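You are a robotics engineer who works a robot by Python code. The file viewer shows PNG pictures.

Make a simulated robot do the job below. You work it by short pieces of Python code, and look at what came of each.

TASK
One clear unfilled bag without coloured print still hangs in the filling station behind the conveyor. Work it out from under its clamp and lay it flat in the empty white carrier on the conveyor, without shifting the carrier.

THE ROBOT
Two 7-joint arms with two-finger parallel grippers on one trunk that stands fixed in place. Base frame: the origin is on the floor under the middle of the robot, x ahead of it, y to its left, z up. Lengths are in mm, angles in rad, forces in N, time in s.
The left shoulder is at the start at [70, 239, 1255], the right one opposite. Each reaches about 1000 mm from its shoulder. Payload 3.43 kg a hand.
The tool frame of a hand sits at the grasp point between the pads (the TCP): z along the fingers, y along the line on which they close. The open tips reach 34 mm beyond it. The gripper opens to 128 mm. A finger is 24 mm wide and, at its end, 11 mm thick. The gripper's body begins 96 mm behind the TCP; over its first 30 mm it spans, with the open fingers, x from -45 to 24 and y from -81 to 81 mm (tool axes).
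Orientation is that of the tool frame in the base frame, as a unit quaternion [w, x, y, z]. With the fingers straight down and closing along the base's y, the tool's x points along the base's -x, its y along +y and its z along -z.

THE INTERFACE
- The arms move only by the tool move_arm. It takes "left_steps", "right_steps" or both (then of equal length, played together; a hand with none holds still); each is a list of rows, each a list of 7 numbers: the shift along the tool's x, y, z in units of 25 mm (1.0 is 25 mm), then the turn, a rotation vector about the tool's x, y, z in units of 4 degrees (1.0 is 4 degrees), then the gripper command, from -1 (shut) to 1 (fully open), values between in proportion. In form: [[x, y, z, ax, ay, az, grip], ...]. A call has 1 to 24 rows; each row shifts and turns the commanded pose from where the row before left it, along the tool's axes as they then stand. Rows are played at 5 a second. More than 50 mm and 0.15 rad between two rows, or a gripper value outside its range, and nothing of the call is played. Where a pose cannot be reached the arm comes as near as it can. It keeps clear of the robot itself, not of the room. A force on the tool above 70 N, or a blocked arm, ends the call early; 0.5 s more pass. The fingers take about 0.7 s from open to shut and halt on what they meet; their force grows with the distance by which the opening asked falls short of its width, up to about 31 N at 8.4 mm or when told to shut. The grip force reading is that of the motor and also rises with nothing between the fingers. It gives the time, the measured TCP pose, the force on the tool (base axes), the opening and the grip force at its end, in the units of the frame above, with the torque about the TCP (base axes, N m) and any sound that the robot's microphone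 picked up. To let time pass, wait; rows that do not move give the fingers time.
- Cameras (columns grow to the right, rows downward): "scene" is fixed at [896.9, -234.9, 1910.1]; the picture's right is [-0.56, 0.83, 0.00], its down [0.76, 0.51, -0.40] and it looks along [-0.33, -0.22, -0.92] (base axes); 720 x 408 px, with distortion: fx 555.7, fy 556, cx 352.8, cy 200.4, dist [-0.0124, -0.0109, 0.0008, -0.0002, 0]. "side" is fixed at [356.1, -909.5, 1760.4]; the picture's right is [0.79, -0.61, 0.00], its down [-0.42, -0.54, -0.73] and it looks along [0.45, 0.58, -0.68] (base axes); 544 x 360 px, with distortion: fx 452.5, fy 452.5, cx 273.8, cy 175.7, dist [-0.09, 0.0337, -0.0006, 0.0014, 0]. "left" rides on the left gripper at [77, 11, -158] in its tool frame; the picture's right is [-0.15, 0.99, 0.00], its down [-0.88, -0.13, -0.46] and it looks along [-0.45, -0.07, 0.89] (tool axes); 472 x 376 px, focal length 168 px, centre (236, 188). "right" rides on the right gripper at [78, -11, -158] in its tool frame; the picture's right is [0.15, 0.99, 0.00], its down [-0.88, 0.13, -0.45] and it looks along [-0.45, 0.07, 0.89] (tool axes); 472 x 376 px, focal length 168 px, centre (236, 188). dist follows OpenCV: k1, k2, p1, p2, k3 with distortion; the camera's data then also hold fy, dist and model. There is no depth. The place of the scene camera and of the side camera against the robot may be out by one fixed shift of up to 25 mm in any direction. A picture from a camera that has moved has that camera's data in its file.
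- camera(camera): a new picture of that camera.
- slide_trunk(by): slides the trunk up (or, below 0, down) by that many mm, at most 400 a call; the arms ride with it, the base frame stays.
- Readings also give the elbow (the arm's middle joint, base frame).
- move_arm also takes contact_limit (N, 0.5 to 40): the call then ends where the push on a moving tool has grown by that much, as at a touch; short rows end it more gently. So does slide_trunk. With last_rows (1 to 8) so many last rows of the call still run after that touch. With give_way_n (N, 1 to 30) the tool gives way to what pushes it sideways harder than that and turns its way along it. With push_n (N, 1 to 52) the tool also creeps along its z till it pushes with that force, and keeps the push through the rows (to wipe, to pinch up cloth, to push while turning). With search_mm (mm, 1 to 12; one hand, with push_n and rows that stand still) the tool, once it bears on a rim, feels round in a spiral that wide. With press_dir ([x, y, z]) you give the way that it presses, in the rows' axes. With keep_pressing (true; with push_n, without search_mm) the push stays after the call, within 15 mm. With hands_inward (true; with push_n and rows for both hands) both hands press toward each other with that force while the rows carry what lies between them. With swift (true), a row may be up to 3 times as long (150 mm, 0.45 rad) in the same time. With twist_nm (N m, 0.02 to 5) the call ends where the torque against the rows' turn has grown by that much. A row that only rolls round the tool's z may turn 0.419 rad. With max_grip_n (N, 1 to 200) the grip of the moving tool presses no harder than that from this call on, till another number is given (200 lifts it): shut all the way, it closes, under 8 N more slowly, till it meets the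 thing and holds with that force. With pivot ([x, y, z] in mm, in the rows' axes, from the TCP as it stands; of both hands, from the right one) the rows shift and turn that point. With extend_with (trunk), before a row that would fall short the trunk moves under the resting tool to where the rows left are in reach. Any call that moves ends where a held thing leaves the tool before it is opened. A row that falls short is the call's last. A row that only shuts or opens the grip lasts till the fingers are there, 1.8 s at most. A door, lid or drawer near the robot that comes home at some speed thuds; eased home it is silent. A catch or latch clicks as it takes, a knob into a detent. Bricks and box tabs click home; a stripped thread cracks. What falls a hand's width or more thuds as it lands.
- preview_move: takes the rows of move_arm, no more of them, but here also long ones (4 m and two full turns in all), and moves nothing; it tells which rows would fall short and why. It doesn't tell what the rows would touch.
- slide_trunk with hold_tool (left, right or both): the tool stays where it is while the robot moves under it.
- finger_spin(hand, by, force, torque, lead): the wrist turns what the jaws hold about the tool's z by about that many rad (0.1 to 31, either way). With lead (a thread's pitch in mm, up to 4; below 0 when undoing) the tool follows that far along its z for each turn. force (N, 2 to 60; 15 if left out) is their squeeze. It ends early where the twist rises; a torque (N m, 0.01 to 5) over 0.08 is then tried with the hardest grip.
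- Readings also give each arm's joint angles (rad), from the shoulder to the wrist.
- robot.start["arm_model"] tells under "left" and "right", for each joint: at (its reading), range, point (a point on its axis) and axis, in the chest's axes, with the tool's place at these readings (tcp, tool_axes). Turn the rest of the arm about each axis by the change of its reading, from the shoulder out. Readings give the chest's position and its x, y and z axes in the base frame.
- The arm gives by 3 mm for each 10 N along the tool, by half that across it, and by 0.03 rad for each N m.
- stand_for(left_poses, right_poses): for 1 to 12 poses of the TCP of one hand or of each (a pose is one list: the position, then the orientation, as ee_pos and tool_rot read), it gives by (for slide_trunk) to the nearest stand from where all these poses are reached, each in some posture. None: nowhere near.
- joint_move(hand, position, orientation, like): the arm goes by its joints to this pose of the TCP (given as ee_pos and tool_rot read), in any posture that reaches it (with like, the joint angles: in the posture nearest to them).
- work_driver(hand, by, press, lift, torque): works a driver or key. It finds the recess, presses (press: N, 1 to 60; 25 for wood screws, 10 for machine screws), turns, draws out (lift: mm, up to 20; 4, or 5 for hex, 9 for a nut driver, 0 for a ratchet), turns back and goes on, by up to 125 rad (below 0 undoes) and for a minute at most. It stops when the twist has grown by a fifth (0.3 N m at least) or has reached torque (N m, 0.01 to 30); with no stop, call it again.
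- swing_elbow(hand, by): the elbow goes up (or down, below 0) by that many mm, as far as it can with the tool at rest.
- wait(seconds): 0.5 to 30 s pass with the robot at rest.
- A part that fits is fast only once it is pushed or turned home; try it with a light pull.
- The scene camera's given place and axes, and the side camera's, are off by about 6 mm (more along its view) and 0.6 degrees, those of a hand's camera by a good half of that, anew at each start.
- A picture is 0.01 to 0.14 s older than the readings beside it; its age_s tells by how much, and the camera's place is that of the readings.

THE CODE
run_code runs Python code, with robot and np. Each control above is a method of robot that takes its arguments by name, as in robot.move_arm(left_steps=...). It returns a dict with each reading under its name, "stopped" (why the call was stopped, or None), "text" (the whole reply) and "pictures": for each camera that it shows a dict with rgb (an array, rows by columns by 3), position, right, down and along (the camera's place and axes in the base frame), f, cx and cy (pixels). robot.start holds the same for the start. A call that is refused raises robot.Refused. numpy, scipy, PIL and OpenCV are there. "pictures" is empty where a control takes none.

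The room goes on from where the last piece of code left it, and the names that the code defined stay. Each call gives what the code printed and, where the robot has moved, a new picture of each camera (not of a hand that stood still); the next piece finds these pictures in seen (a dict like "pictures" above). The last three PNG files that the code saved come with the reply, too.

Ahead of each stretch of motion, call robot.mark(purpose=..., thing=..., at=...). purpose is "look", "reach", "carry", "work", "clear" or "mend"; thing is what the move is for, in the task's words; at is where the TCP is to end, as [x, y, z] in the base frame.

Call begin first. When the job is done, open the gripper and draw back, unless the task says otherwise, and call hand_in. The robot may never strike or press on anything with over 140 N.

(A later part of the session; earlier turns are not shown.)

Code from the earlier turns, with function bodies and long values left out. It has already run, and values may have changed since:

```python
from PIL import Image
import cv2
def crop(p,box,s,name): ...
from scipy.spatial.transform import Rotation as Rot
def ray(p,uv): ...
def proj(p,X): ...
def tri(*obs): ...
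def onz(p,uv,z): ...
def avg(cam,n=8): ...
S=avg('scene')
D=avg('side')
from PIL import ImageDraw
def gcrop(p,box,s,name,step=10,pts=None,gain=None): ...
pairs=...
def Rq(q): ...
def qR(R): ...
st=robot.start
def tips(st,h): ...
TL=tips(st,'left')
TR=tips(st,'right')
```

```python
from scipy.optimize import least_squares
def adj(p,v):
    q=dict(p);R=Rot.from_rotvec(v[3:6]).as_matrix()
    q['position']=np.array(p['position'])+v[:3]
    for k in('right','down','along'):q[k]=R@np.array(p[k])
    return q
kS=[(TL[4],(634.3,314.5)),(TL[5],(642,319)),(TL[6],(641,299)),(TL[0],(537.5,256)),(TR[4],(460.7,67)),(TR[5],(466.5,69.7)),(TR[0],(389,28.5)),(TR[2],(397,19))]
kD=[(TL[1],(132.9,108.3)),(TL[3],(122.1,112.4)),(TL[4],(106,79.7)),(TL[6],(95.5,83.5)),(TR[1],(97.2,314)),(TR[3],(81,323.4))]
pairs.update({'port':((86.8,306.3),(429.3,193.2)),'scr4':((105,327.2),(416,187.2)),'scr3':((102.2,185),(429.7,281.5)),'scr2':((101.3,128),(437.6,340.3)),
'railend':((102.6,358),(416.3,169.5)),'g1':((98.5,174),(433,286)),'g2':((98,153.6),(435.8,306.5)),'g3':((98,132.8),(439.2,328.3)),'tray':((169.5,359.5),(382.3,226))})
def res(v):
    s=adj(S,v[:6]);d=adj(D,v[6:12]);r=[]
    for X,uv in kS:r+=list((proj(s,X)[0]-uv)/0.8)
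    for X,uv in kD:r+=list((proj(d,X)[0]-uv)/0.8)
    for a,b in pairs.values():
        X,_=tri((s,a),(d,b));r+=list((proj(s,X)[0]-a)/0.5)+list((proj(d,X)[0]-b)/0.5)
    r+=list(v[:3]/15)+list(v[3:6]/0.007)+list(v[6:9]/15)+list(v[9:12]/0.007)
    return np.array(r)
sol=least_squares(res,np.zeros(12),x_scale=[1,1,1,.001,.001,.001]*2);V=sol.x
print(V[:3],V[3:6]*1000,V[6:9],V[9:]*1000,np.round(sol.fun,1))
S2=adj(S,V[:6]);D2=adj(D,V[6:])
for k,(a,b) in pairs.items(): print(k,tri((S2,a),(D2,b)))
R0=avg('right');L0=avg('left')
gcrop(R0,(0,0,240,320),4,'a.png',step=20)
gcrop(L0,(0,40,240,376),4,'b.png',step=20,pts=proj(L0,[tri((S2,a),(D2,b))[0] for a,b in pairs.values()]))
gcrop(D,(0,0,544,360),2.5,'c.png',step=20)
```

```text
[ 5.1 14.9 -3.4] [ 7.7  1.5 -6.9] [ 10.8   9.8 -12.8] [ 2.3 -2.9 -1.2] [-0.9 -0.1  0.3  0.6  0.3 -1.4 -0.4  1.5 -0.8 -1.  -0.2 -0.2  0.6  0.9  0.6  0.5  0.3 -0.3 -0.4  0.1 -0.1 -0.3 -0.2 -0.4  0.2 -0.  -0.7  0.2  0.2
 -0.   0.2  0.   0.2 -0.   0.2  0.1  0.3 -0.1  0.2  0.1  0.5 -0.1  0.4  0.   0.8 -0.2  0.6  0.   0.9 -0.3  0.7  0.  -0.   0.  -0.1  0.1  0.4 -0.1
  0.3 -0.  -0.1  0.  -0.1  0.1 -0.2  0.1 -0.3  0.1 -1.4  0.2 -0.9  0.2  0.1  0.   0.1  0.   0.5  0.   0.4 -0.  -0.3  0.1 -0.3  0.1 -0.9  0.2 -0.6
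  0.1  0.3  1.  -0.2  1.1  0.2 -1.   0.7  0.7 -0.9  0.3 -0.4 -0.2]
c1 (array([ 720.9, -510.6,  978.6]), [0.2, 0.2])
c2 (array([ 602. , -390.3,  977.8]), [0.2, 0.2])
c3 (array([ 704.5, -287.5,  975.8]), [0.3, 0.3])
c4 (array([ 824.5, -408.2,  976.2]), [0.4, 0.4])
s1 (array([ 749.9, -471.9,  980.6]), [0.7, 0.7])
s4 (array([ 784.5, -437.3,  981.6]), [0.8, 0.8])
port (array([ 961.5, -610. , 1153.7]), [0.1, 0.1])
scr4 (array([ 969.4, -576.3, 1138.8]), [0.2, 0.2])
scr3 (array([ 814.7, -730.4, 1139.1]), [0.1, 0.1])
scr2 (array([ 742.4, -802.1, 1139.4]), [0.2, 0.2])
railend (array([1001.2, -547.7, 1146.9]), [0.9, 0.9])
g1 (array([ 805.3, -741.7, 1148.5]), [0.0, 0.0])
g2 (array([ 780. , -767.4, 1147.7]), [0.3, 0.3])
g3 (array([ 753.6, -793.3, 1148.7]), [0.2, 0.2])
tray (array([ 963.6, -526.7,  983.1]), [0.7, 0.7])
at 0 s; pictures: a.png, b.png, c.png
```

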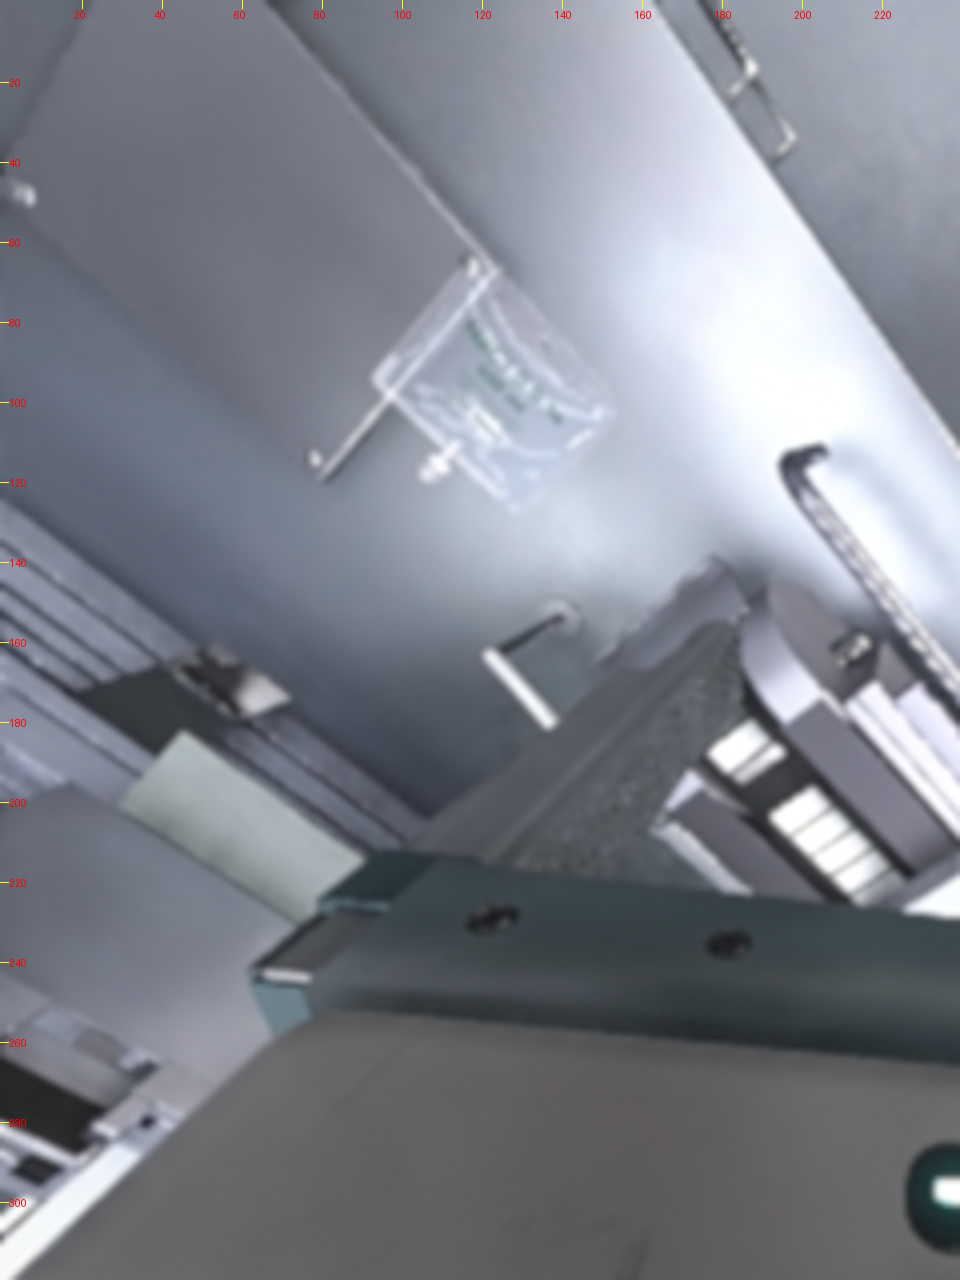

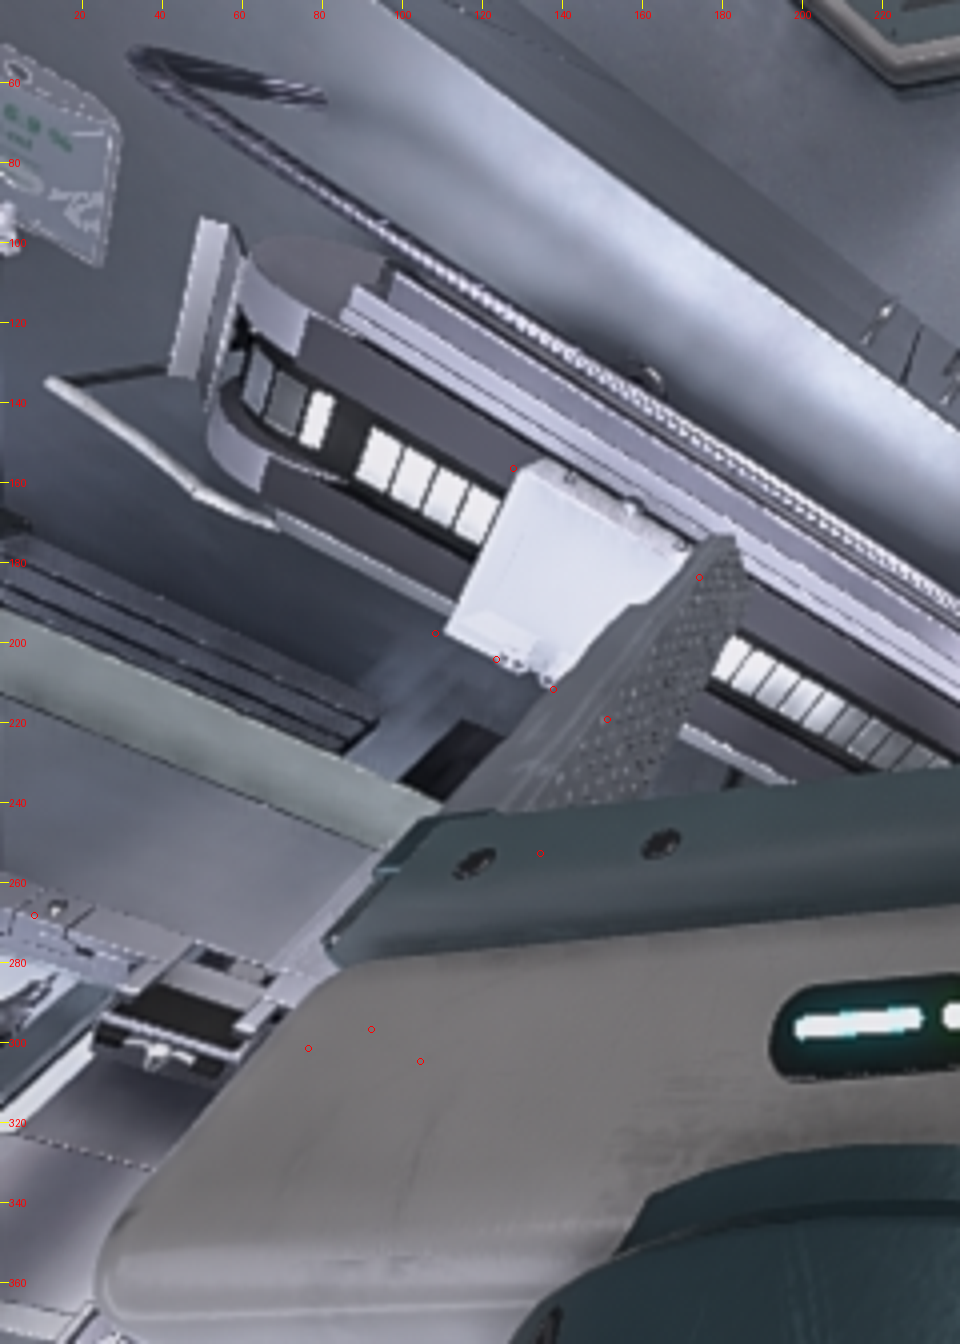

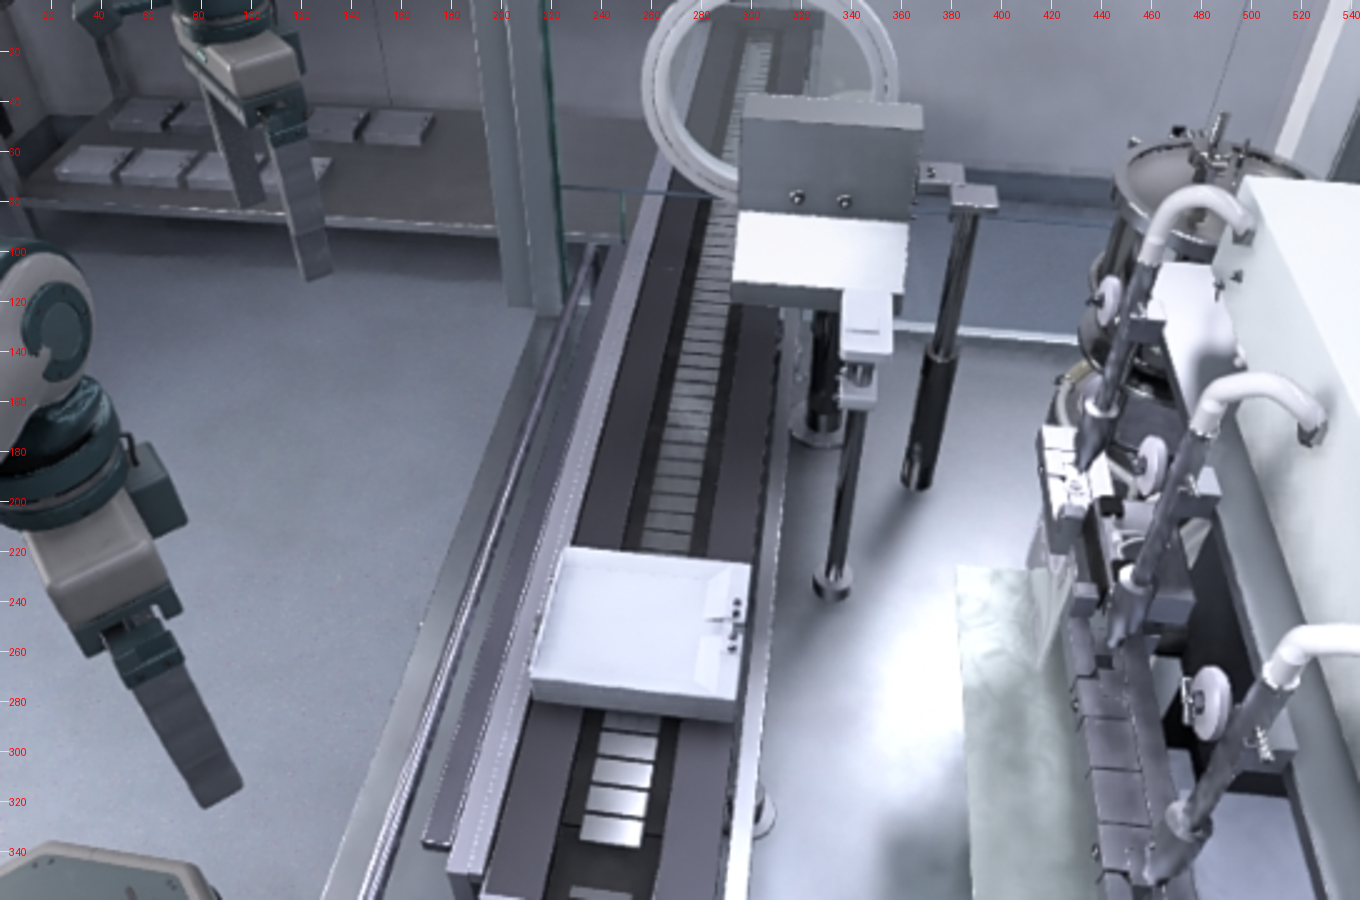

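```python
A=np.array([1,1,0])/2**.5;N=np.array([1,-1,0])/2**.5;Z=np.array([0,0,1.])
B=np.array([A,N,Z])
def toS(X):return B@np.array(X)
def frS(a,n,z):return a*A+n*N+z*Z
for k,(a,b) in pairs.items(): print(k,toS(tri((S2,a),(D2,b))[0]))
more={'bagBR':((126.5,290),(414.5,268.5)),'bagBL':((129.5,364),(409.5,226)),'knob4':((94.5,274.5),(425.5,201.5)),'knob4b':((83.7,268.7),(433,206)),'knob3':((94,225),(429,232.5)),
'noz3':((82,195),(444,257)),'notch3':((83,199),(444.8,267)),'notch3b':((83,205),(444,261.7)),'railback':((78.5,156),(456,308))}
for k,(a,b) in more.items():
    X,e=tri((S2,a),(D2,b));print(k,toS(X),e)
def ona(p,uv,ax,val):
    o,r=ray(p,uv);return toS(o+r*(val-o@ax)/(r@ax))
print('trayback',ona(S2,(109.5,371),A,309))
print('trayR',toS(tri((S2,(151,65.5)),(R0,(45.5,182)))[0]),tri((S2,(151,65.5)),(R0,(45.5,182)))[1])
print('plate',toS(tri((S2,(216,63)),(R0,(78.5,114)))[0]),tri((S2,(216,63)),(R0,(78.5,114)))[1])
gcrop(S,(230,35,330,115),11,'a.png',gain=(1,99.9))
gcrop(L0,(0,220,130,330),9,'b.png',gain=(1,99.9))
gcrop(R0,(0,170,100,310),8,'c.png',gain=(1,99.9))
```

```text
c1 [148.7 870.8 978.6]
c2 [149.6 701.6 977.8]
c3 [294.9 701.5 975.8]
c4 [294.4 871.7 976.2]
s1 [196.6 864.  980.6]
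s4 [245.5 863.9 981.6]
port [ 248.5 1111.3 1153.7]
scr4 [ 278.  1093.  1138.8]
scr3 [  59.6 1092.6 1139.1]
scr2 [ -42.3 1092.1 1139.4]
railend [ 320.7 1095.2 1146.9]
g1 [  45.  1093.9 1148.5]
g2 [   8.9 1094.2 1147.7]
g3 [ -28.1 1093.8 1148.7]
tray [ 308.9 1053.8  983.1]
bagBR [ 186.3 1110.2 1001.6] [0.0, 0.0]
bagBL [ 305.9 1112.4  994.8] [0.2, 0.2]
knob4 [ 210.4 1095.4 1168.2] [1.1, 1.1]
knob4b [ 199.8 1108.1 1169.5] [0.0, 0.0]
knob3 [ 137.2 1093.6 1168.9] [0.1, 0.1]
noz3 [  87.  1110.4 1169.9] [0.8, 0.8]
notch3 [  83.1 1117.1 1149.6] [0.2, 0.2]
notch3b [  93.2 1117.  1150.2] [0.3, 0.3]
railback [   8.3 1123.5 1149.5] [0.1, 0.1]
trayback [ 309.  1147.6  985.8]
trayR [-273.  1049.6  985. ] [2.7, 2.7]
plate [-395.1  944.7  809.2] [2.6, 2.6]
at 0 s; pictures: a.png, b.png, c.png
```

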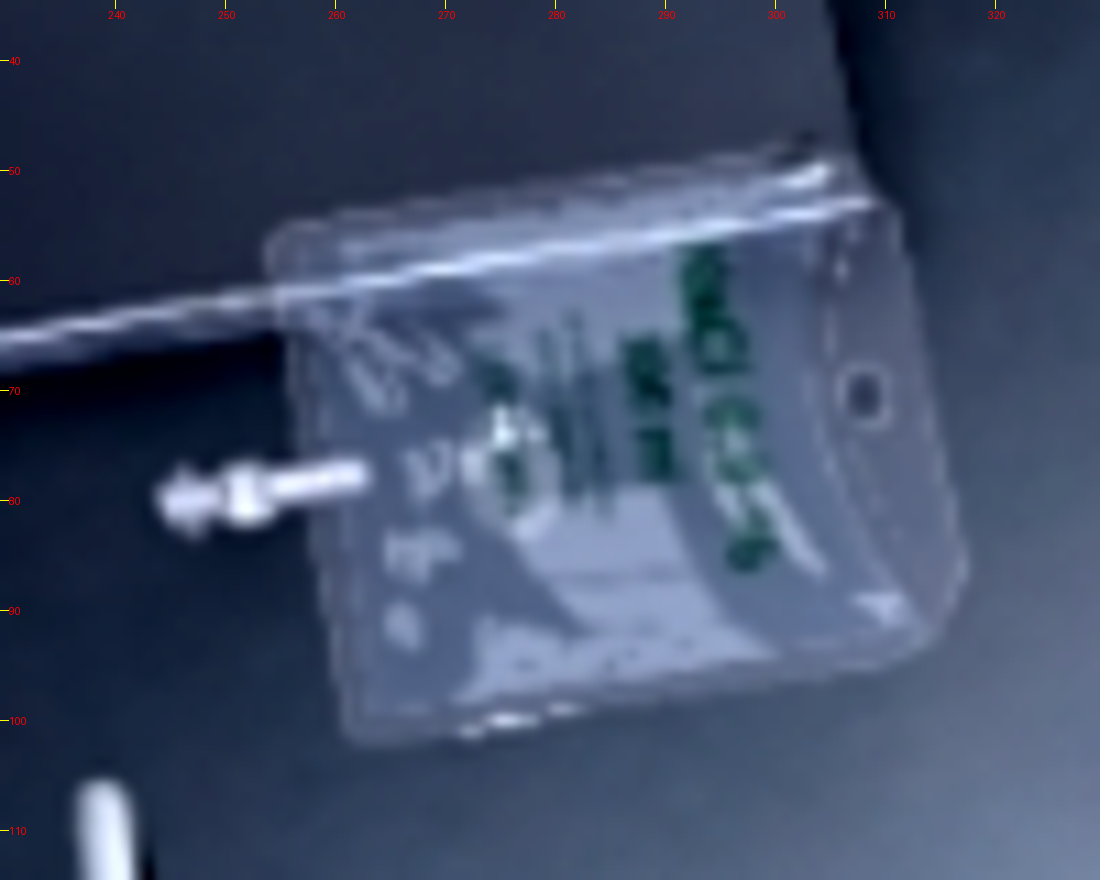

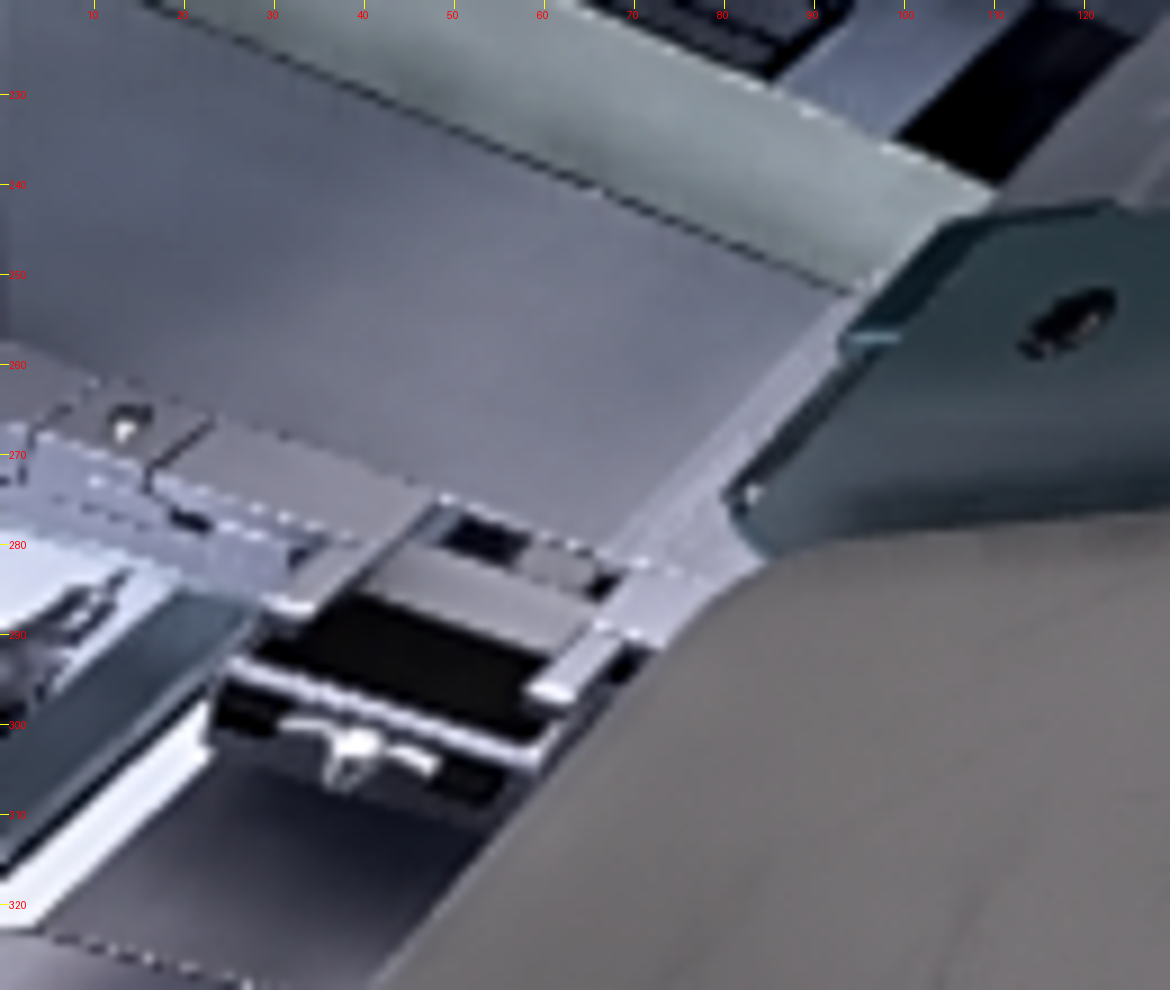

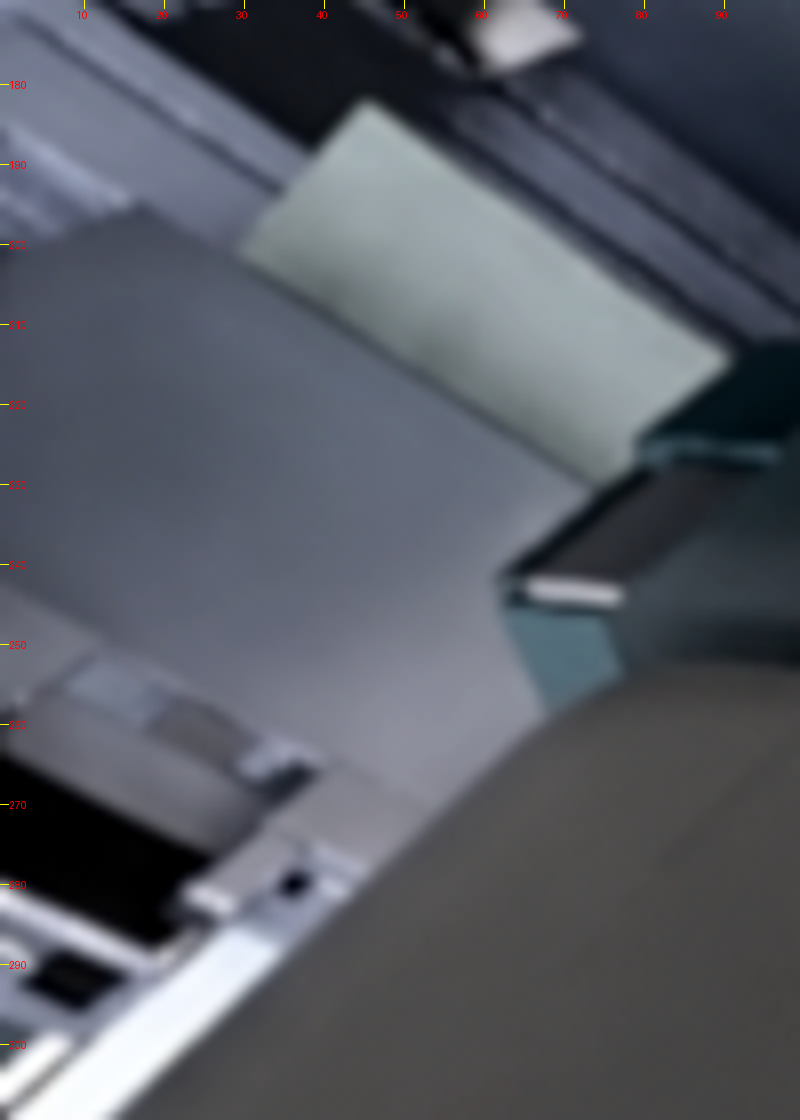

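```python
from scipy.spatial.transform import Slerp
cur=dict(robot.start)
def pose(): return np.array(cur['right_ee_pos']),Rq(cur['right_tool_rot'])
def ori(pitch=0,yaw=0,roll=0):
    # pitch: deg below the horizontal; yaw: deg from +n toward +a
    R=np.column_stack([-Z,A,N])
    return Rot.from_rotvec(Z*np.radians(yaw)).as_matrix()@Rot.from_rotvec(A*np.radians(pitch)).as_matrix()@R@Rot.from_rotvec([0,0,np.radians(roll)]).as_matrix()
def g_of(w): return float(np.clip(w/64-1,-1,1))
def rows_of(poses,grips,start=None):
    p,R=start or pose();rows=[]
    for (p2,R2),g in zip(poses,grips):
        rows.append([float(x) for x in list(R.T@(p2-p)/25)+list(np.degrees(Rot.from_matrix(R.T@R2).as_rotvec())/4)+[g]]);p,R=p2,R2
    return rows
def line(p1,R1,n,ease=True,ctrl=None,start=None):
    p0,R0_=start or pose();sl=Slerp([0,1],Rot.from_matrix([R0_,R1]));out=[]
    for i in range(1,n+1):
        t=i/n
        if ease:t=.5*t+.5*(3*t*t-2*t**3)
        p=p0+(p1-p0)*t if ctrl is None else (1-t)**2*p0+2*t*(1-t)*ctrl+t*t*p1
        out.append((p,sl(min(t,1)).as_matrix()))
    return out
def rep(r):
    cur.update({k:v for k,v in r.items() if k!='pictures'})
    p,R=pose()
    print('stop',r['stopped'],'t',r.get('clock'),'S',toS(p),'tip',toS(p+34*R[:,2]),'z',np.round(toS(R[:,2])*100,1),'F',toS(r['right_ft_force']),'T',np.round(toS(r['right_wrist_torque'])*1000),'open',r['right_opening'],'gf',r['right_gripper_force'])
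print(toS(ori(15)[:,2]),toS(ori(0,15)[:,2]))
print('post',toS(tri((S2,(229,389)),(D2,(336,141)))[0]),tri((S2,(229,389)),(D2,(336,141)))[1])
ps=line(frS(246,1000,1115),ori(12),20,ctrl=frS(170,780,1220))
rows=rows_of(ps,np.linspace(1,g_of(80),20))
print(np.abs(np.array(rows)).max(0))
print(robot.preview_move(right_steps=rows)['text'])
print(robot.preview_move(right_steps=rows_of(ps+[(frS(248,1090,1110),ori(0))],[0]*21))['text'])
print(robot.stand_for(right_poses=[list(frS(248,1090,1110))+qR(ori(0)),list(frS(222,840,1000))+qR(ori(90))])['text'])
gcrop(D,(10,0,150,120),8,'a.png',pts=proj(D2,L0['position']),gain=(1,99))
```

```text
[ 0.   1.  -0.3] [0.3 1.  0. ]
post [ 392.   933.8 1147.1] [0.1, 0.1]
[1.2 0.3 1.1 0.5 1.2 0.6 1. ]
right hand would fall short: row 19, 20 (row 19: joint 1, 2 at its end (1 is at the shoulder); short by 17.0 mm and 0.052 rad; another posture of the arm reaches the last pose; with extend_with the robot looks for a place from which the rows are in reach)
right hand would fall short: row 19, 20, 21 (row 19: joint 1, 2 at its end (1 is at the shoulder); short by 17.0 mm and 0.052 rad; another posture of the arm reaches the last pose; with extend_with the robot looks for a place from which the rows are in reach)
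by: None
at 0 s; pictures: scene, side, a.png
```

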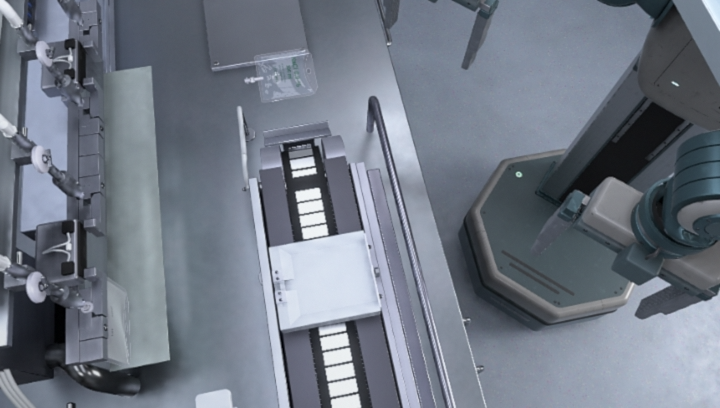

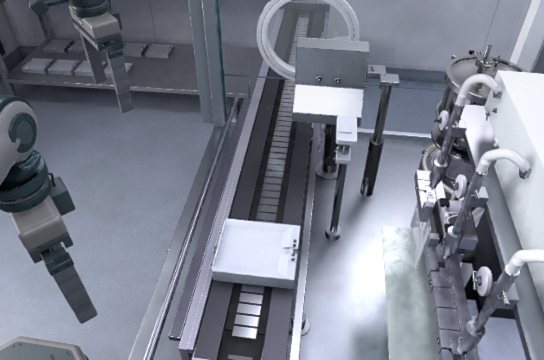

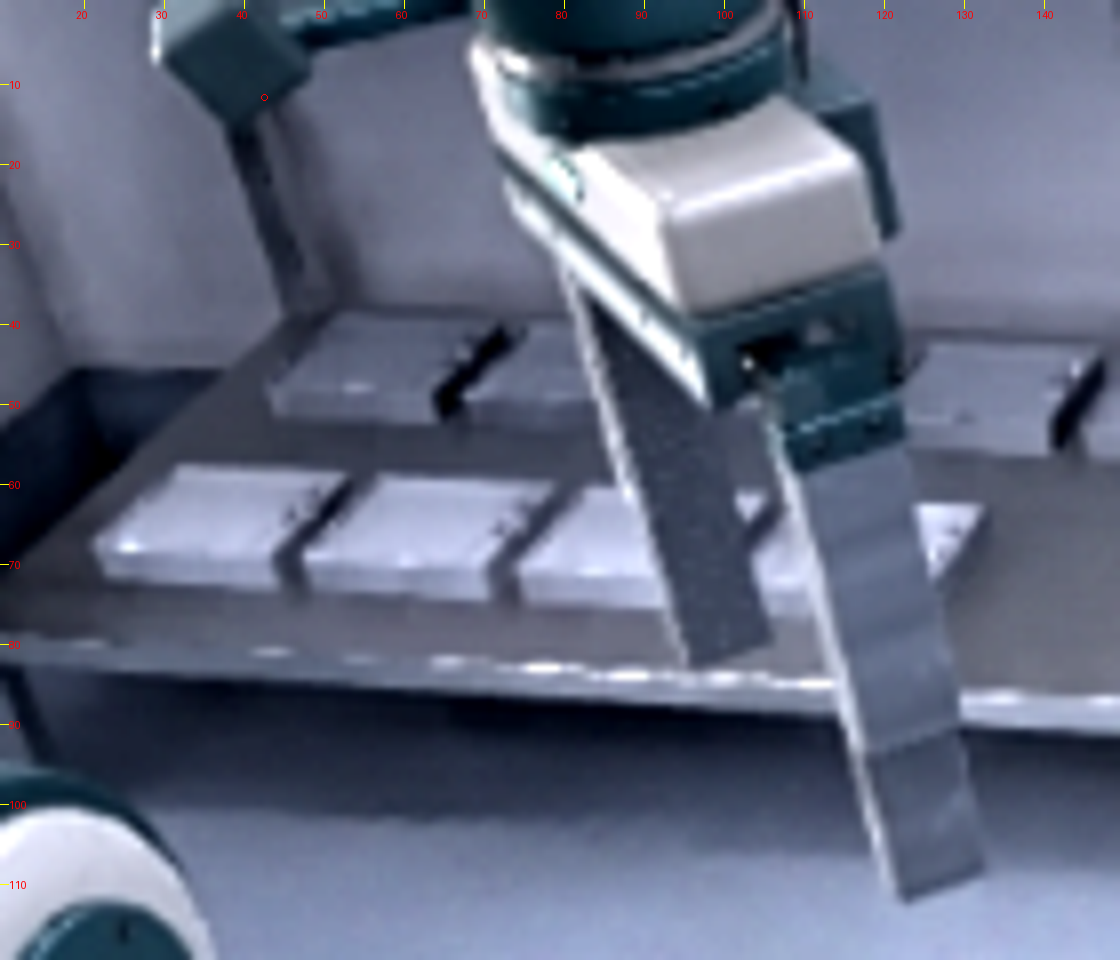

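```python
AM=robot.start['arm_model']['right']
def fk(q,chest=None,cax=None,full=False):
    chest=np.array(cur['chest position']) if chest is None else chest
    C=np.array(cur['chest axes']).T
    R=np.eye(3);t=np.zeros(3);pts=[]
    for i in range(7):
        p=np.array(AM['point'][i]);ax=np.array(AM['axis'][i]);ax=ax/np.linalg.norm(ax)
        pts.append(chest+C@(R@p+t))
        Ri=Rot.from_rotvec(ax*(q[i]-AM['at'][i])).as_matrix()
        t=t+R@(p-Ri@p);R=R@Ri
    P_=chest+C@(R@np.array(AM['tcp'])+t);RR=C@R@np.array(AM['tool_axes']).T
    return (P_,RR,pts) if full else (P_,RR)
lo,hi=np.array(AM['range']).T
def ik(p,R,q0,dz=0,w=0.3):
    ch=np.array(cur['chest position'])+[0,0,dz]
    def f(q):
        a,b=fk(q,ch);return np.r_[a-p,300*Rot.from_matrix(b.T@R).as_rotvec(),w*(q-q0)]
    s=least_squares(f,np.clip(q0,lo+.031,hi-.031),bounds=(lo+.03,hi-.03));return s.x,np.linalg.norm(s.fun[:6])
q0=np.array(cur['right_joint angles'])
print(fk(q0)[0])
pt=np.array(AM['point']);print(np.linalg.norm(pt[3]-pt[1]),np.linalg.norm(pt[5]-pt[3]),np.linalg.norm(AM['tcp']-pt[5]))
np.set_printoptions(precision=2)
for q4 in (0.04,.2,.3,.5,.8):
    q=q0.copy();q[3]=q4;_,_,pp=fk(q,full=True);print(q4,np.linalg.norm(pp[5]-pp[1]))
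for name,p,R in [('g',frS(248,1080,1110),ori(0)),('g10',frS(242,1080,1110),ori(0,10)),('g20',frS(236,1080,1110),ori(0,20)),('g45',frS(190,1105,1070),ori(0,45)),('p90',frS(222,840,1000),ori(90)),('p75',frS(222,832,1000),ori(75)),('p60',frS(222,825,1000),ori(60))]:
    print(name,robot.stand_for(right_poses=[list(p)+qR(R)])['text'])
    for dz in (0,-100):
        q,e=ik(p,R,q0,dz);print('   ',dz,q,round(e,1),toS(fk(q,np.array(cur['chest position'])+[0,0,dz],full=True)[2][3]))
```

```text
[ 353.6 -432.7 1243.8]
429.66397335592376 338.20861905043165 236.00461859887403
0.04 766.2114502465471
0.2 767.8043968115472
0.3 766.3407322775075
0.5 757.7579943418472
0.8 730.950031858641
g by: -100.0
    0 [-1.12  2.54  0.36  1.3  -2.79  0.93 -0.78] 102.4 [ -48.3   622.53 1383.18]
    -100 [-1.12  2.54  0.51  1.18 -2.74  0.94 -0.98] 59.1 [ -44.84  620.97 1286.06]
g10 by: -100.0
    0 [-1.12  2.54  0.34  1.27 -2.83  0.82 -0.76] 85.4 [ -48.8   622.73 1382.84]
    -100 [-1.12  2.54  0.45  1.15 -2.83  0.8  -0.89] 36.1 [ -46.12  621.59 1284.89]
g20 by: -100.0
    0 [-1.12  2.54  0.34  1.21 -2.83  0.68 -0.79] 87.8 [ -48.81  622.74 1382.83]
    -100 [-1.12  2.54  0.44  1.08 -2.83  0.63 -0.9 ] 42.6 [ -46.39  621.71 1284.67]
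g45 by: None
    0 [ 1.21  0.79 -1.33  0.52 -2.6  -0.37 -2.25] 0.0 [-104.07  634.82 1148.86]
    -100 [ 1.43  0.91 -1.55  0.73 -2.49 -0.22 -2.22] 0.0 [-141.54  645.93 1113.56]
p90 by: 0.0
    0 [-1.12  2.54  0.52  1.17 -0.85  1.02 -2.18] 31.2 [ -44.69  620.89 1386.21]
    -100 [-1.12  2.54  0.75  0.99 -0.95  1.34 -2.19] 7.7 [ -40.31  618.2  1291.73]
p75 by: 0.0
    0 [-1.12  2.54  0.58  1.33 -1.25  0.93 -1.83] 5.2 [ -43.42  620.21 1387.55]
    -100 [-1.    2.54  0.63  1.29 -1.18  1.11 -1.92] 0.0 [ -55.71  606.33 1328.95]
p60 by: 0.0
    0 [-1.11  2.54  0.58  1.54 -1.73  0.92 -1.38] 0.0 [ -44.8   618.75 1392.66]
    -100 [-0.94  2.54  0.58  1.54 -1.57  1.01 -1.53] 0.0 [ -64.73  598.85 1347.58]
at 0 s; pictures: scene, side
```

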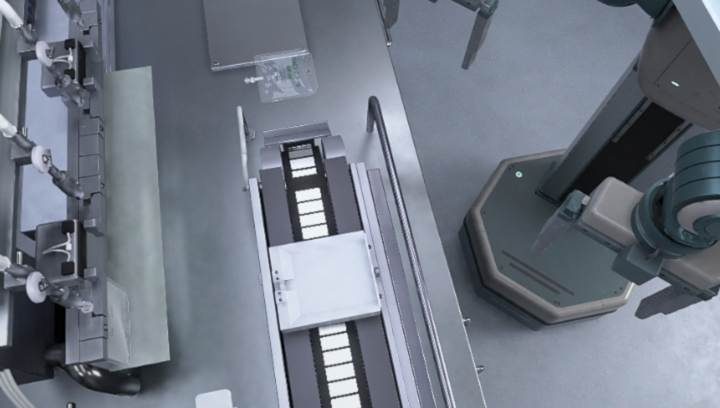

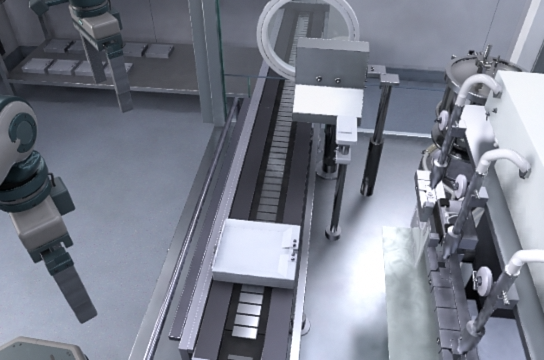

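```python
qg=np.array([1.6,0.85,-1.7,0.8,-2.0,0.3,-2.0])
for name,p,R in [('pre',frS(246,990,1120),ori(12)),('g',frS(248,1080,1110),ori(0)),('g10',frS(242,1080,1110),ori(0,10)),('g45',frS(190,1105,1070),ori(0,45)),('p90',frS(222,820,1000),ori(90)),('p75',frS(222,832,1000),ori(75))]:
    for dz in (0,-100):
        q,e=ik(p,R,qg,dz);print(name,dz,q,round(e,1),toS(fk(q,np.array(cur['chest position'])+[0,0,dz],full=True)[2][3]))
for seed in ([1.8,0.85,-1.9,0.9,-1.5,0.5,-2.0],[1.5,0.85,-1.5,0.9,-2,0.5,-1.5],[2.0,1,-2.2,0.9,-1,0.7,-1.5]):
    q1,e=ik(frS(246,990,1120),ori(12),np.array(seed),0);print(q1,e)
    for t in np.linspace(0,1,9):
        p,R,pp=fk(q0+(q1-q0)*t,full=True);print('  ',toS(p).round(),toS(R[:,2]),'el',toS(pp[3]).round(),'wr',toS(pp[5]).round(),'cam',toS(p+R@[95,-11,-170]).round())
```

```text
pre 0 [ 1.67  0.7  -2.01  1.26 -2.83  1.25 -1.28] 0.0 [ -53.84  642.83 1273.89]
pre -100 [ 1.75  0.73 -1.87  1.29 -2.78  1.29 -1.49] 0.0 [ -69.08  642.15 1207.22]
g 0 [ 1.39  0.26 -2.38  0.06 -2.63  0.64 -1.16] 24.5 [ 106.06  569.83 1154.65]
g -100 [ 1.75  0.55 -2.27  0.83 -2.83  0.97 -1.18] 0.0 [   4.4   627.39 1200.32]
g10 0 [ 1.38  0.31 -2.54  0.06 -2.73  0.45 -0.92] 44.0 [  82.61  582.18 1148.6 ]
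g10 -100 [ 1.87  0.57 -2.54  0.95 -2.83  0.8  -0.98] 10.1 [ -16.48  627.08 1239.15]
g45 0 [ 1.31  0.8  -1.69  0.52 -2.17 -0.42 -2.41] 0.0 [-101.02  638.99 1167.44]
g45 -100 [ 1.48  0.9  -1.71  0.73 -2.25 -0.25 -2.36] 0.0 [-139.87  646.98 1125.28]
p90 0 [ 1.65  0.73 -1.8   1.08 -1.43  1.44 -2.02] 0.0 [ -64.48  644.34 1274.41]
p90 -100 [ 1.78  0.72 -1.77  1.05 -1.4   1.6  -2.04] 0.0 [ -63.65  639.46 1221.39]
p75 0 [ 1.72  0.77 -1.93  1.3  -1.66  1.29 -1.8 ] 0.0 [ -85.21  645.29 1293.16]
p75 -100 [ 1.86  0.77 -1.89  1.29 -1.59  1.44 -1.85] 0.0 [ -89.3   639.05 1238.7 ]
[ 1.74  0.67 -2.16  1.26 -2.76  1.22 -1.2 ] 0.0009699931354534838
   [ -56.  556. 1244.] [ 0.  0. -1.] el [-386.  513. 1421.] wr [ -56.  555. 1480.] cam [-131.  496. 1414.]
   [ -71.  640. 1194.] [ 0.13  0.04 -0.99] el [-412.  520. 1351.] wr [-101.  630. 1428.] cam [-142.  552. 1353.]
   [ -73.  710. 1121.] [ 0.18  0.08 -0.98] el [-408.  537. 1281.] wr [-115.  691. 1353.] cam [-127.  605. 1276.]
   [ -50.  764. 1040.] [ 0.16  0.13 -0.98] el [-376.  563. 1223.] wr [ -88.  734. 1271.] cam [ -82.  648. 1193.]
   [ -4. 806. 971.] [ 0.1   0.21 -0.97] el [-322.  592. 1185.] wr [ -27.  757. 1201.] cam [ -13.  677. 1117.]
   [ 55. 846. 932.] [ 0.01  0.36 -0.93] el [-253.  619. 1174.] wr [  53.  762. 1152.] cam [  64.  696. 1057.]
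   [119. 892. 937.] [-0.06  0.57 -0.82] el [-178.  640. 1191.] wr [ 133.  757. 1129.] cam [ 136.  717. 1020.]
   [183. 945. 997.] [-0.07  0.81 -0.58] el [-106.  648. 1233.] wr [ 199.  753. 1134.] cam [ 193.  751. 1018.]
   [ 246.  990. 1120.] [ 0.    0.98 -0.21] el [ -44.  640. 1296.] wr [ 246.  759. 1169.] cam [ 235.  804. 1062.]
[ 1.67  0.7  -2.01  1.26 -2.83  1.25 -1.28] 0.0008107428201454793
   [ -56.  556. 1244.] [ 0.  0. -1.] el [-386.  513. 1421.] wr [ -56.  555. 1480.] cam [-131.  496. 1414.]
   [ -71.  642. 1198.] [ 0.13  0.06 -0.99] el [-411.  520. 1353.] wr [-101.  629. 1432.] cam [-143.  552. 1356.]
   [ -76.  716. 1131.] [ 0.17  0.11 -0.98] el [-408.  536. 1285.] wr [-117.  689. 1362.] cam [-130.  606. 1282.]
   [ -58.  775. 1055.] [ 0.16  0.17 -0.97] el [-380.  560. 1227.] wr [ -95.  734. 1284.] cam [ -90.  651. 1203.]
   [-17. 821. 989.] [ 0.09  0.26 -0.96] el [-329.  588. 1187.] wr [ -39.  760. 1216.] cam [ -27.  685. 1128.]
   [ 40. 863. 950.] [ 0.01  0.4  -0.92] el [-263.  615. 1172.] wr [  38.  769. 1166.] cam [  48.  708. 1068.]
   [106. 908. 953.] [-0.06  0.6  -0.8 ] el [-191.  636. 1183.] wr [ 119.  766. 1141.] cam [ 122.  729. 1031.]
   [ 175.  954. 1009.] [-0.07  0.82 -0.56] el [-119.  647. 1218.] wr [ 191.  759. 1141.] cam [ 185.  760. 1025.]
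   [ 246.  990. 1120.] [ 0.    0.98 -0.21] el [ -54.  643. 1274.] wr [ 246.  759. 1169.] cam [ 235.  804. 1062.]
[ 1.89  0.54 -2.54  1.26 -2.59  1.12 -0.99] 0.0010517805790489243
   [ -56.  556. 1244.] [ 0.  0. -1.] el [-386.  513. 1421.] wr [ -56.  555. 1480.] cam [-131.  496. 1414.]
   [ -69.  634. 1181.] [ 0.14 -0.01 -0.99] el [-412.  522. 1343.] wr [-102.  636. 1415.] cam [-140.  552. 1344.]
   [ -61.  694. 1093.] [ 0.2  -0.01 -0.98] el [-403.  542. 1267.] wr [-108.  696. 1324.] cam [-115.  602. 1256.]
   [-22. 733. 999.] [ 0.18  0.   -0.98] el [-362.  571. 1207.] wr [ -66.  732. 1231.] cam [ -55.  636. 1166.]
   [ 36. 760. 922.] [ 0.11  0.07 -0.99] el [-297.  602. 1175.] wr [  11.  742. 1156.] cam [  27.  652. 1085.]
   [ 98. 792. 880.] [ 0.01  0.24 -0.97] el [-218.  630. 1175.] wr [  97.  736. 1109.] cam [ 108.  659. 1022.]
   [154. 845. 888.] [-0.07  0.5  -0.86] el [-137.  645. 1207.] wr [ 170.  727. 1091.] cam [172. 677. 986.]
   [203. 919. 964.] [-0.07  0.79 -0.61] el [ -64.  645. 1267.] wr [ 221.  733. 1108.] cam [214. 726. 992.]
   [ 246.  990. 1120.] [ 0.    0.98 -0.21] el [  -7.  623. 1347.] wr [ 246.  759. 1169.] cam [ 235.  804. 1062.]
at 0 s; pictures: none, as the robot has not moved
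```

```python
import itertools,time
t0=time.time()
p0=fk(q0)[0];goal=frS(246,990,1230);out=[]
for a,n,z,pi in itertools.product((0,80,160),(600,720,850),(1150,1200,1260),(85,60,35)):
    for seed in ([1.2,1.2,-1.2,1.9,-1.5,1.3,-2.0],[1.9,1.1,-1.9,1.9,-1.5,1.3,-2.0]):
        p=frS(a,n,z);q1,e=ik(p,ori(pi,15),np.array(seed),0)
        if e>1 or q1[1]>1.35:continue
        pa=np.array([fk(q0+(q1-q0)*t)[0] for t in np.linspace(0,1,11)])
        dip=min(p0[2],z)-pa[:,2].min();L=np.linalg.norm(np.diff(pa,axis=0),axis=1).sum()+np.linalg.norm(goal-p)
        out.append((round(dip),round(L),a,n,z,pi,q1))
out.sort(key=lambda x:max(x[0]-30,0)*3+x[1])
for o in out[:25]:print(o)
print(time.time()-t0,np.linalg.norm(goal-p0))
```

```text
(27, 617, 0, 720, 1200, 85, array([ 1.69,  1.27, -1.22,  1.82, -1.49,  1.98, -2.06]))
(24, 627, 0, 850, 1200, 60, array([ 1.54,  1.31, -1.12,  1.75, -1.93,  1.67, -2.28]))
(7, 628, 0, 720, 1150, 85, array([ 1.51,  1.3 , -1.13,  1.87, -1.55,  1.9 , -2.06]))
(25, 628, 80, 850, 1150, 60, array([ 1.51,  1.18, -1.22,  1.72, -2.  ,  1.59, -2.15]))
(37, 613, 0, 720, 1260, 60, array([ 1.66,  1.32, -1.02,  2.08, -1.76,  1.94, -2.  ]))
(24, 635, 80, 850, 1150, 35, array([ 1.32,  1.28, -1.18,  2.01, -2.47,  1.41, -1.9 ]))
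(23, 640, 0, 600, 1200, 85, array([ 1.72,  1.3 , -1.17,  2.18, -1.3 ,  1.98, -1.69]))
(20, 640, 0, 720, 1150, 85, array([ 2.1 ,  1.31, -1.85,  1.87, -1.45,  1.71, -2.07]))
(8, 640, 0, 850, 1150, 60, array([ 1.44,  1.34, -1.14,  1.79, -1.96,  1.56, -2.24]))
(20, 640, 80, 720, 1150, 85, array([ 1.57,  1.13, -1.21,  1.79, -1.58,  1.89, -1.97]))
(21, 641, 80, 720, 1150, 60, array([ 1.49,  1.22, -1.17,  2.13, -1.95,  1.76, -1.82]))
(5, 656, 0, 600, 1150, 85, array([ 1.52,  1.34, -1.09,  2.24, -1.39,  1.9 , -1.7 ]))
(44, 616, 80, 850, 1200, 35, array([ 1.42,  1.27, -1.15,  1.99, -2.4 ,  1.47, -1.97]))
(32, 654, 0, 600, 1200, 85, array([ 2.23,  1.32, -1.77,  2.18, -1.27,  1.82, -1.74]))
(34, 648, 80, 720, 1150, 85, array([ 2.07,  1.13, -1.89,  1.79, -1.42,  1.63, -1.99]))
(21, 662, 0, 850, 1150, 85, array([ 1.59,  1.17, -1.23,  1.37, -1.7 ,  1.86, -2.44]))
(42, 627, 80, 720, 1200, 60, array([ 1.59,  1.19, -1.15,  2.09, -1.88,  1.85, -1.85]))
(46, 615, 80, 850, 1200, 60, array([ 1.61,  1.15, -1.21,  1.68, -1.97,  1.68, -2.19]))
(39, 637, 0, 850, 1260, 60, array([ 1.68,  1.26, -1.12,  1.67, -1.91,  1.78, -2.33]))
(42, 630, 0, 720, 1200, 85, array([ 2.17,  1.28, -1.82,  1.82, -1.4 ,  1.81, -2.08]))
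(42, 630, 80, 720, 1200, 85, array([ 1.67,  1.09, -1.2 ,  1.73, -1.53,  1.98, -1.98]))
(36, 650, 80, 720, 1150, 60, array([ 2.06,  1.23, -1.87,  2.13, -1.86,  1.54, -1.74]))
(37, 651, 80, 850, 1150, 85, array([ 1.63,  1.01, -1.29,  1.28, -1.7 ,  1.83, -2.37]))
(33, 670, 80, 720, 1150, 35, array([ 1.32,  1.27, -1.17,  2.4 , -2.48,  1.72, -1.67]))
(16, 689, 80, 600, 1150, 85, array([ 1.58,  1.14, -1.19,  2.14, -1.43,  1.9 , -1.6 ]))
11.622729063034058 528.854249433606
at 0 s; pictures: none, as the robot has not moved
```

```python
p=frS(85,850,1180);R=ori(38,15)
q1,e=ik(p,R,np.array([1.42,1.25,-1.2,1.99,-2.4,1.47,-1.97]));print(q1,e)
pa=np.array([toS(fk(q0+(q1-q0)*t)[0]) for t in np.linspace(0,1,11)]);print(pa.round())
robot.mark(purpose="reach",thing="clear unfilled bag",at=[float(x) for x in p])
r=robot.joint_move(hand='right',position=[float(x) for x in p],orientation=[float(x) for x in qR(R)],like=[float(x) for x in q1]);rep(r);print(r['text'])
```

```text
[ 1.42  1.25 -1.19  1.97 -2.36  1.47 -1.97] 1.8931356196087263e-05
[[ -56.  556. 1244.]
 [ -67.  596. 1229.]
 [ -75.  634. 1213.]
 [ -77.  669. 1194.]
 [ -73.  703. 1176.]
 [ -61.  734. 1160.]
 [ -42.  762. 1148.]
 [ -17.  789. 1143.]
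 [  14.  812. 1146.]
 [  49.  833. 1158.]
 [  85.  850. 1180.]]
stop None t 5.2 S [  84.07  849.31 1180.1 ] tip [  90.87  875.22 1159.16] z [ 20.   76.2 -61.6] F [ 0.21 -0.21 -0.8 ] T [-35.   7. -10.] open 128.0 gf 0.1
clock: 5.2
left_ee_pos: [587.2, -77.8, 1283.8]
left_tool_rot: [-0.001, -0.001, 1.0, 0.0]
left_ft_force: [0.3, 0.3, 0.5]
left_wrist_torque: [-0.01, 0.01, 0.0]
left_opening: 128.1
left_gripper_force: 0.1
left_joint angles: [1.998, 0.051, -1.482, 1.272, -1.189, 1.791, -1.857]
left_elbow: [460.4, 227.9, 1437.8]
right_ee_pos: [660.0, -541.1, 1180.1]
right_tool_rot: [0.423, 0.234, 0.868, -0.115]
right_ft_force: [0.0, 0.3, -0.8]
right_wrist_torque: [-0.02, -0.03, -0.01]
right_opening: 128.0
right_gripper_force: 0.1
right_joint angles: [1.401, 1.257, -1.154, 1.991, -2.368, 1.489, -1.963]
right_elbow: [229.8, -636.6, 1242.9]
trunk travel left (down, up): [-735.0, 205.0]
chest position: [4.7, -2.9, 1256.3]
chest axes: [[1.0, 0.0, -0.0039], [0.0, 1.0, 0.0021], [0.0039, -0.0021, 1.0]]
at 5 s; pictures: scene, right, side
```

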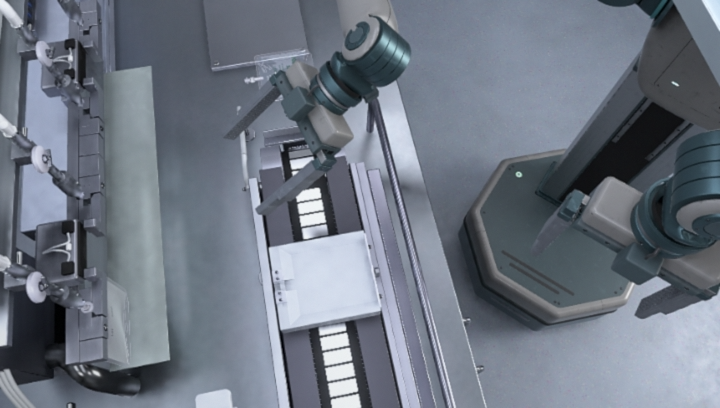

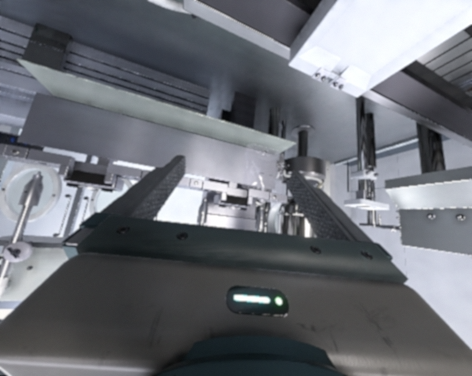

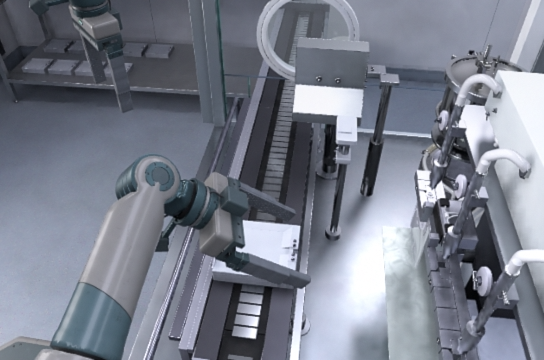

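```python
st1=dict(cur);R1=avg('right');S1=avg('scene');D1=avg('side')
PT={k:tri((S2,a),(D2,b))[0] for k,(a,b) in {**pairs,**more}.items()}
gcrop(R1,(170,100,320,230),8,'a.png',pts=proj(R1,list(PT.values())),gain=(1,99.9))
gcrop(R1,(270,0,472,110),6,'b.png',pts=proj(R1,list(PT.values())),gain=(30,99.9))
T1=tips(st1,'right')
gcrop(S1,(210,110,300,230),7,'c1.png',pts=proj(S2,T1));gcrop(D1,(260,190,330,310),7,'c2.png',pts=proj(D2,T1))
def cat(names,out):
    ims=[Image.open(n) for n in names];W=sum(i.width for i in ims);H=max(i.height for i in ims);o=Image.new('RGB',(W,H));x=0
    for i in ims:o.paste(i,(x,0));x+=i.width
    import os
    for n in names:os.remove(n)
    o.save(out)
cat(['c1.png','c2.png'],'c.png')
print(proj(S2,T1),proj(D2,T1))
ps=line(frS(240,1005,1110),ori(10,5),10)
rows=rows_of(ps,np.linspace(1,g_of(80),10))
print(robot.preview_move(right_steps=rows)['text'])
for pi,ya in((10,0),(5,0),(0,0),(10,10),(0,10)):
    R=ori(pi,ya)
    print(pi,ya,robot.preview_move(right_steps=rows_of(ps+[(frS(248,1115,1110)-34*R[:,2],R)],[0]*11))['text'])
```

```text
[[223.34 137.68]
 [220.78 132.01]
 [234.76 140.12]
 [232.21 134.57]
 [255.04 207.73]
 [257.93 214.12]
 [266.33 208.6 ]
 [269.21 214.85]] [[308.49 273.91]
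 [309.85 279.89]
 [298.51 282.04]
 [299.73 288.  ]
 [294.62 212.91]
 [293.57 208.31]
 [285.98 221.03]
 [285.03 216.42]]
every row is in reach
10 0 every row is in reach
5 0 every row is in reach
0 0 every row is in reach
10 10 every row is in reach
0 10 right hand would fall short: row 11 (row 11: joint 3, 5 at its end (1 is at the shoulder); short by 28.0 mm and 0.087 rad; another posture of the arm reaches the last pose; with extend_with the robot looks for a place from which the rows are in reach)
at 5 s; pictures: scene, side, a.png, b.png, c.png
```

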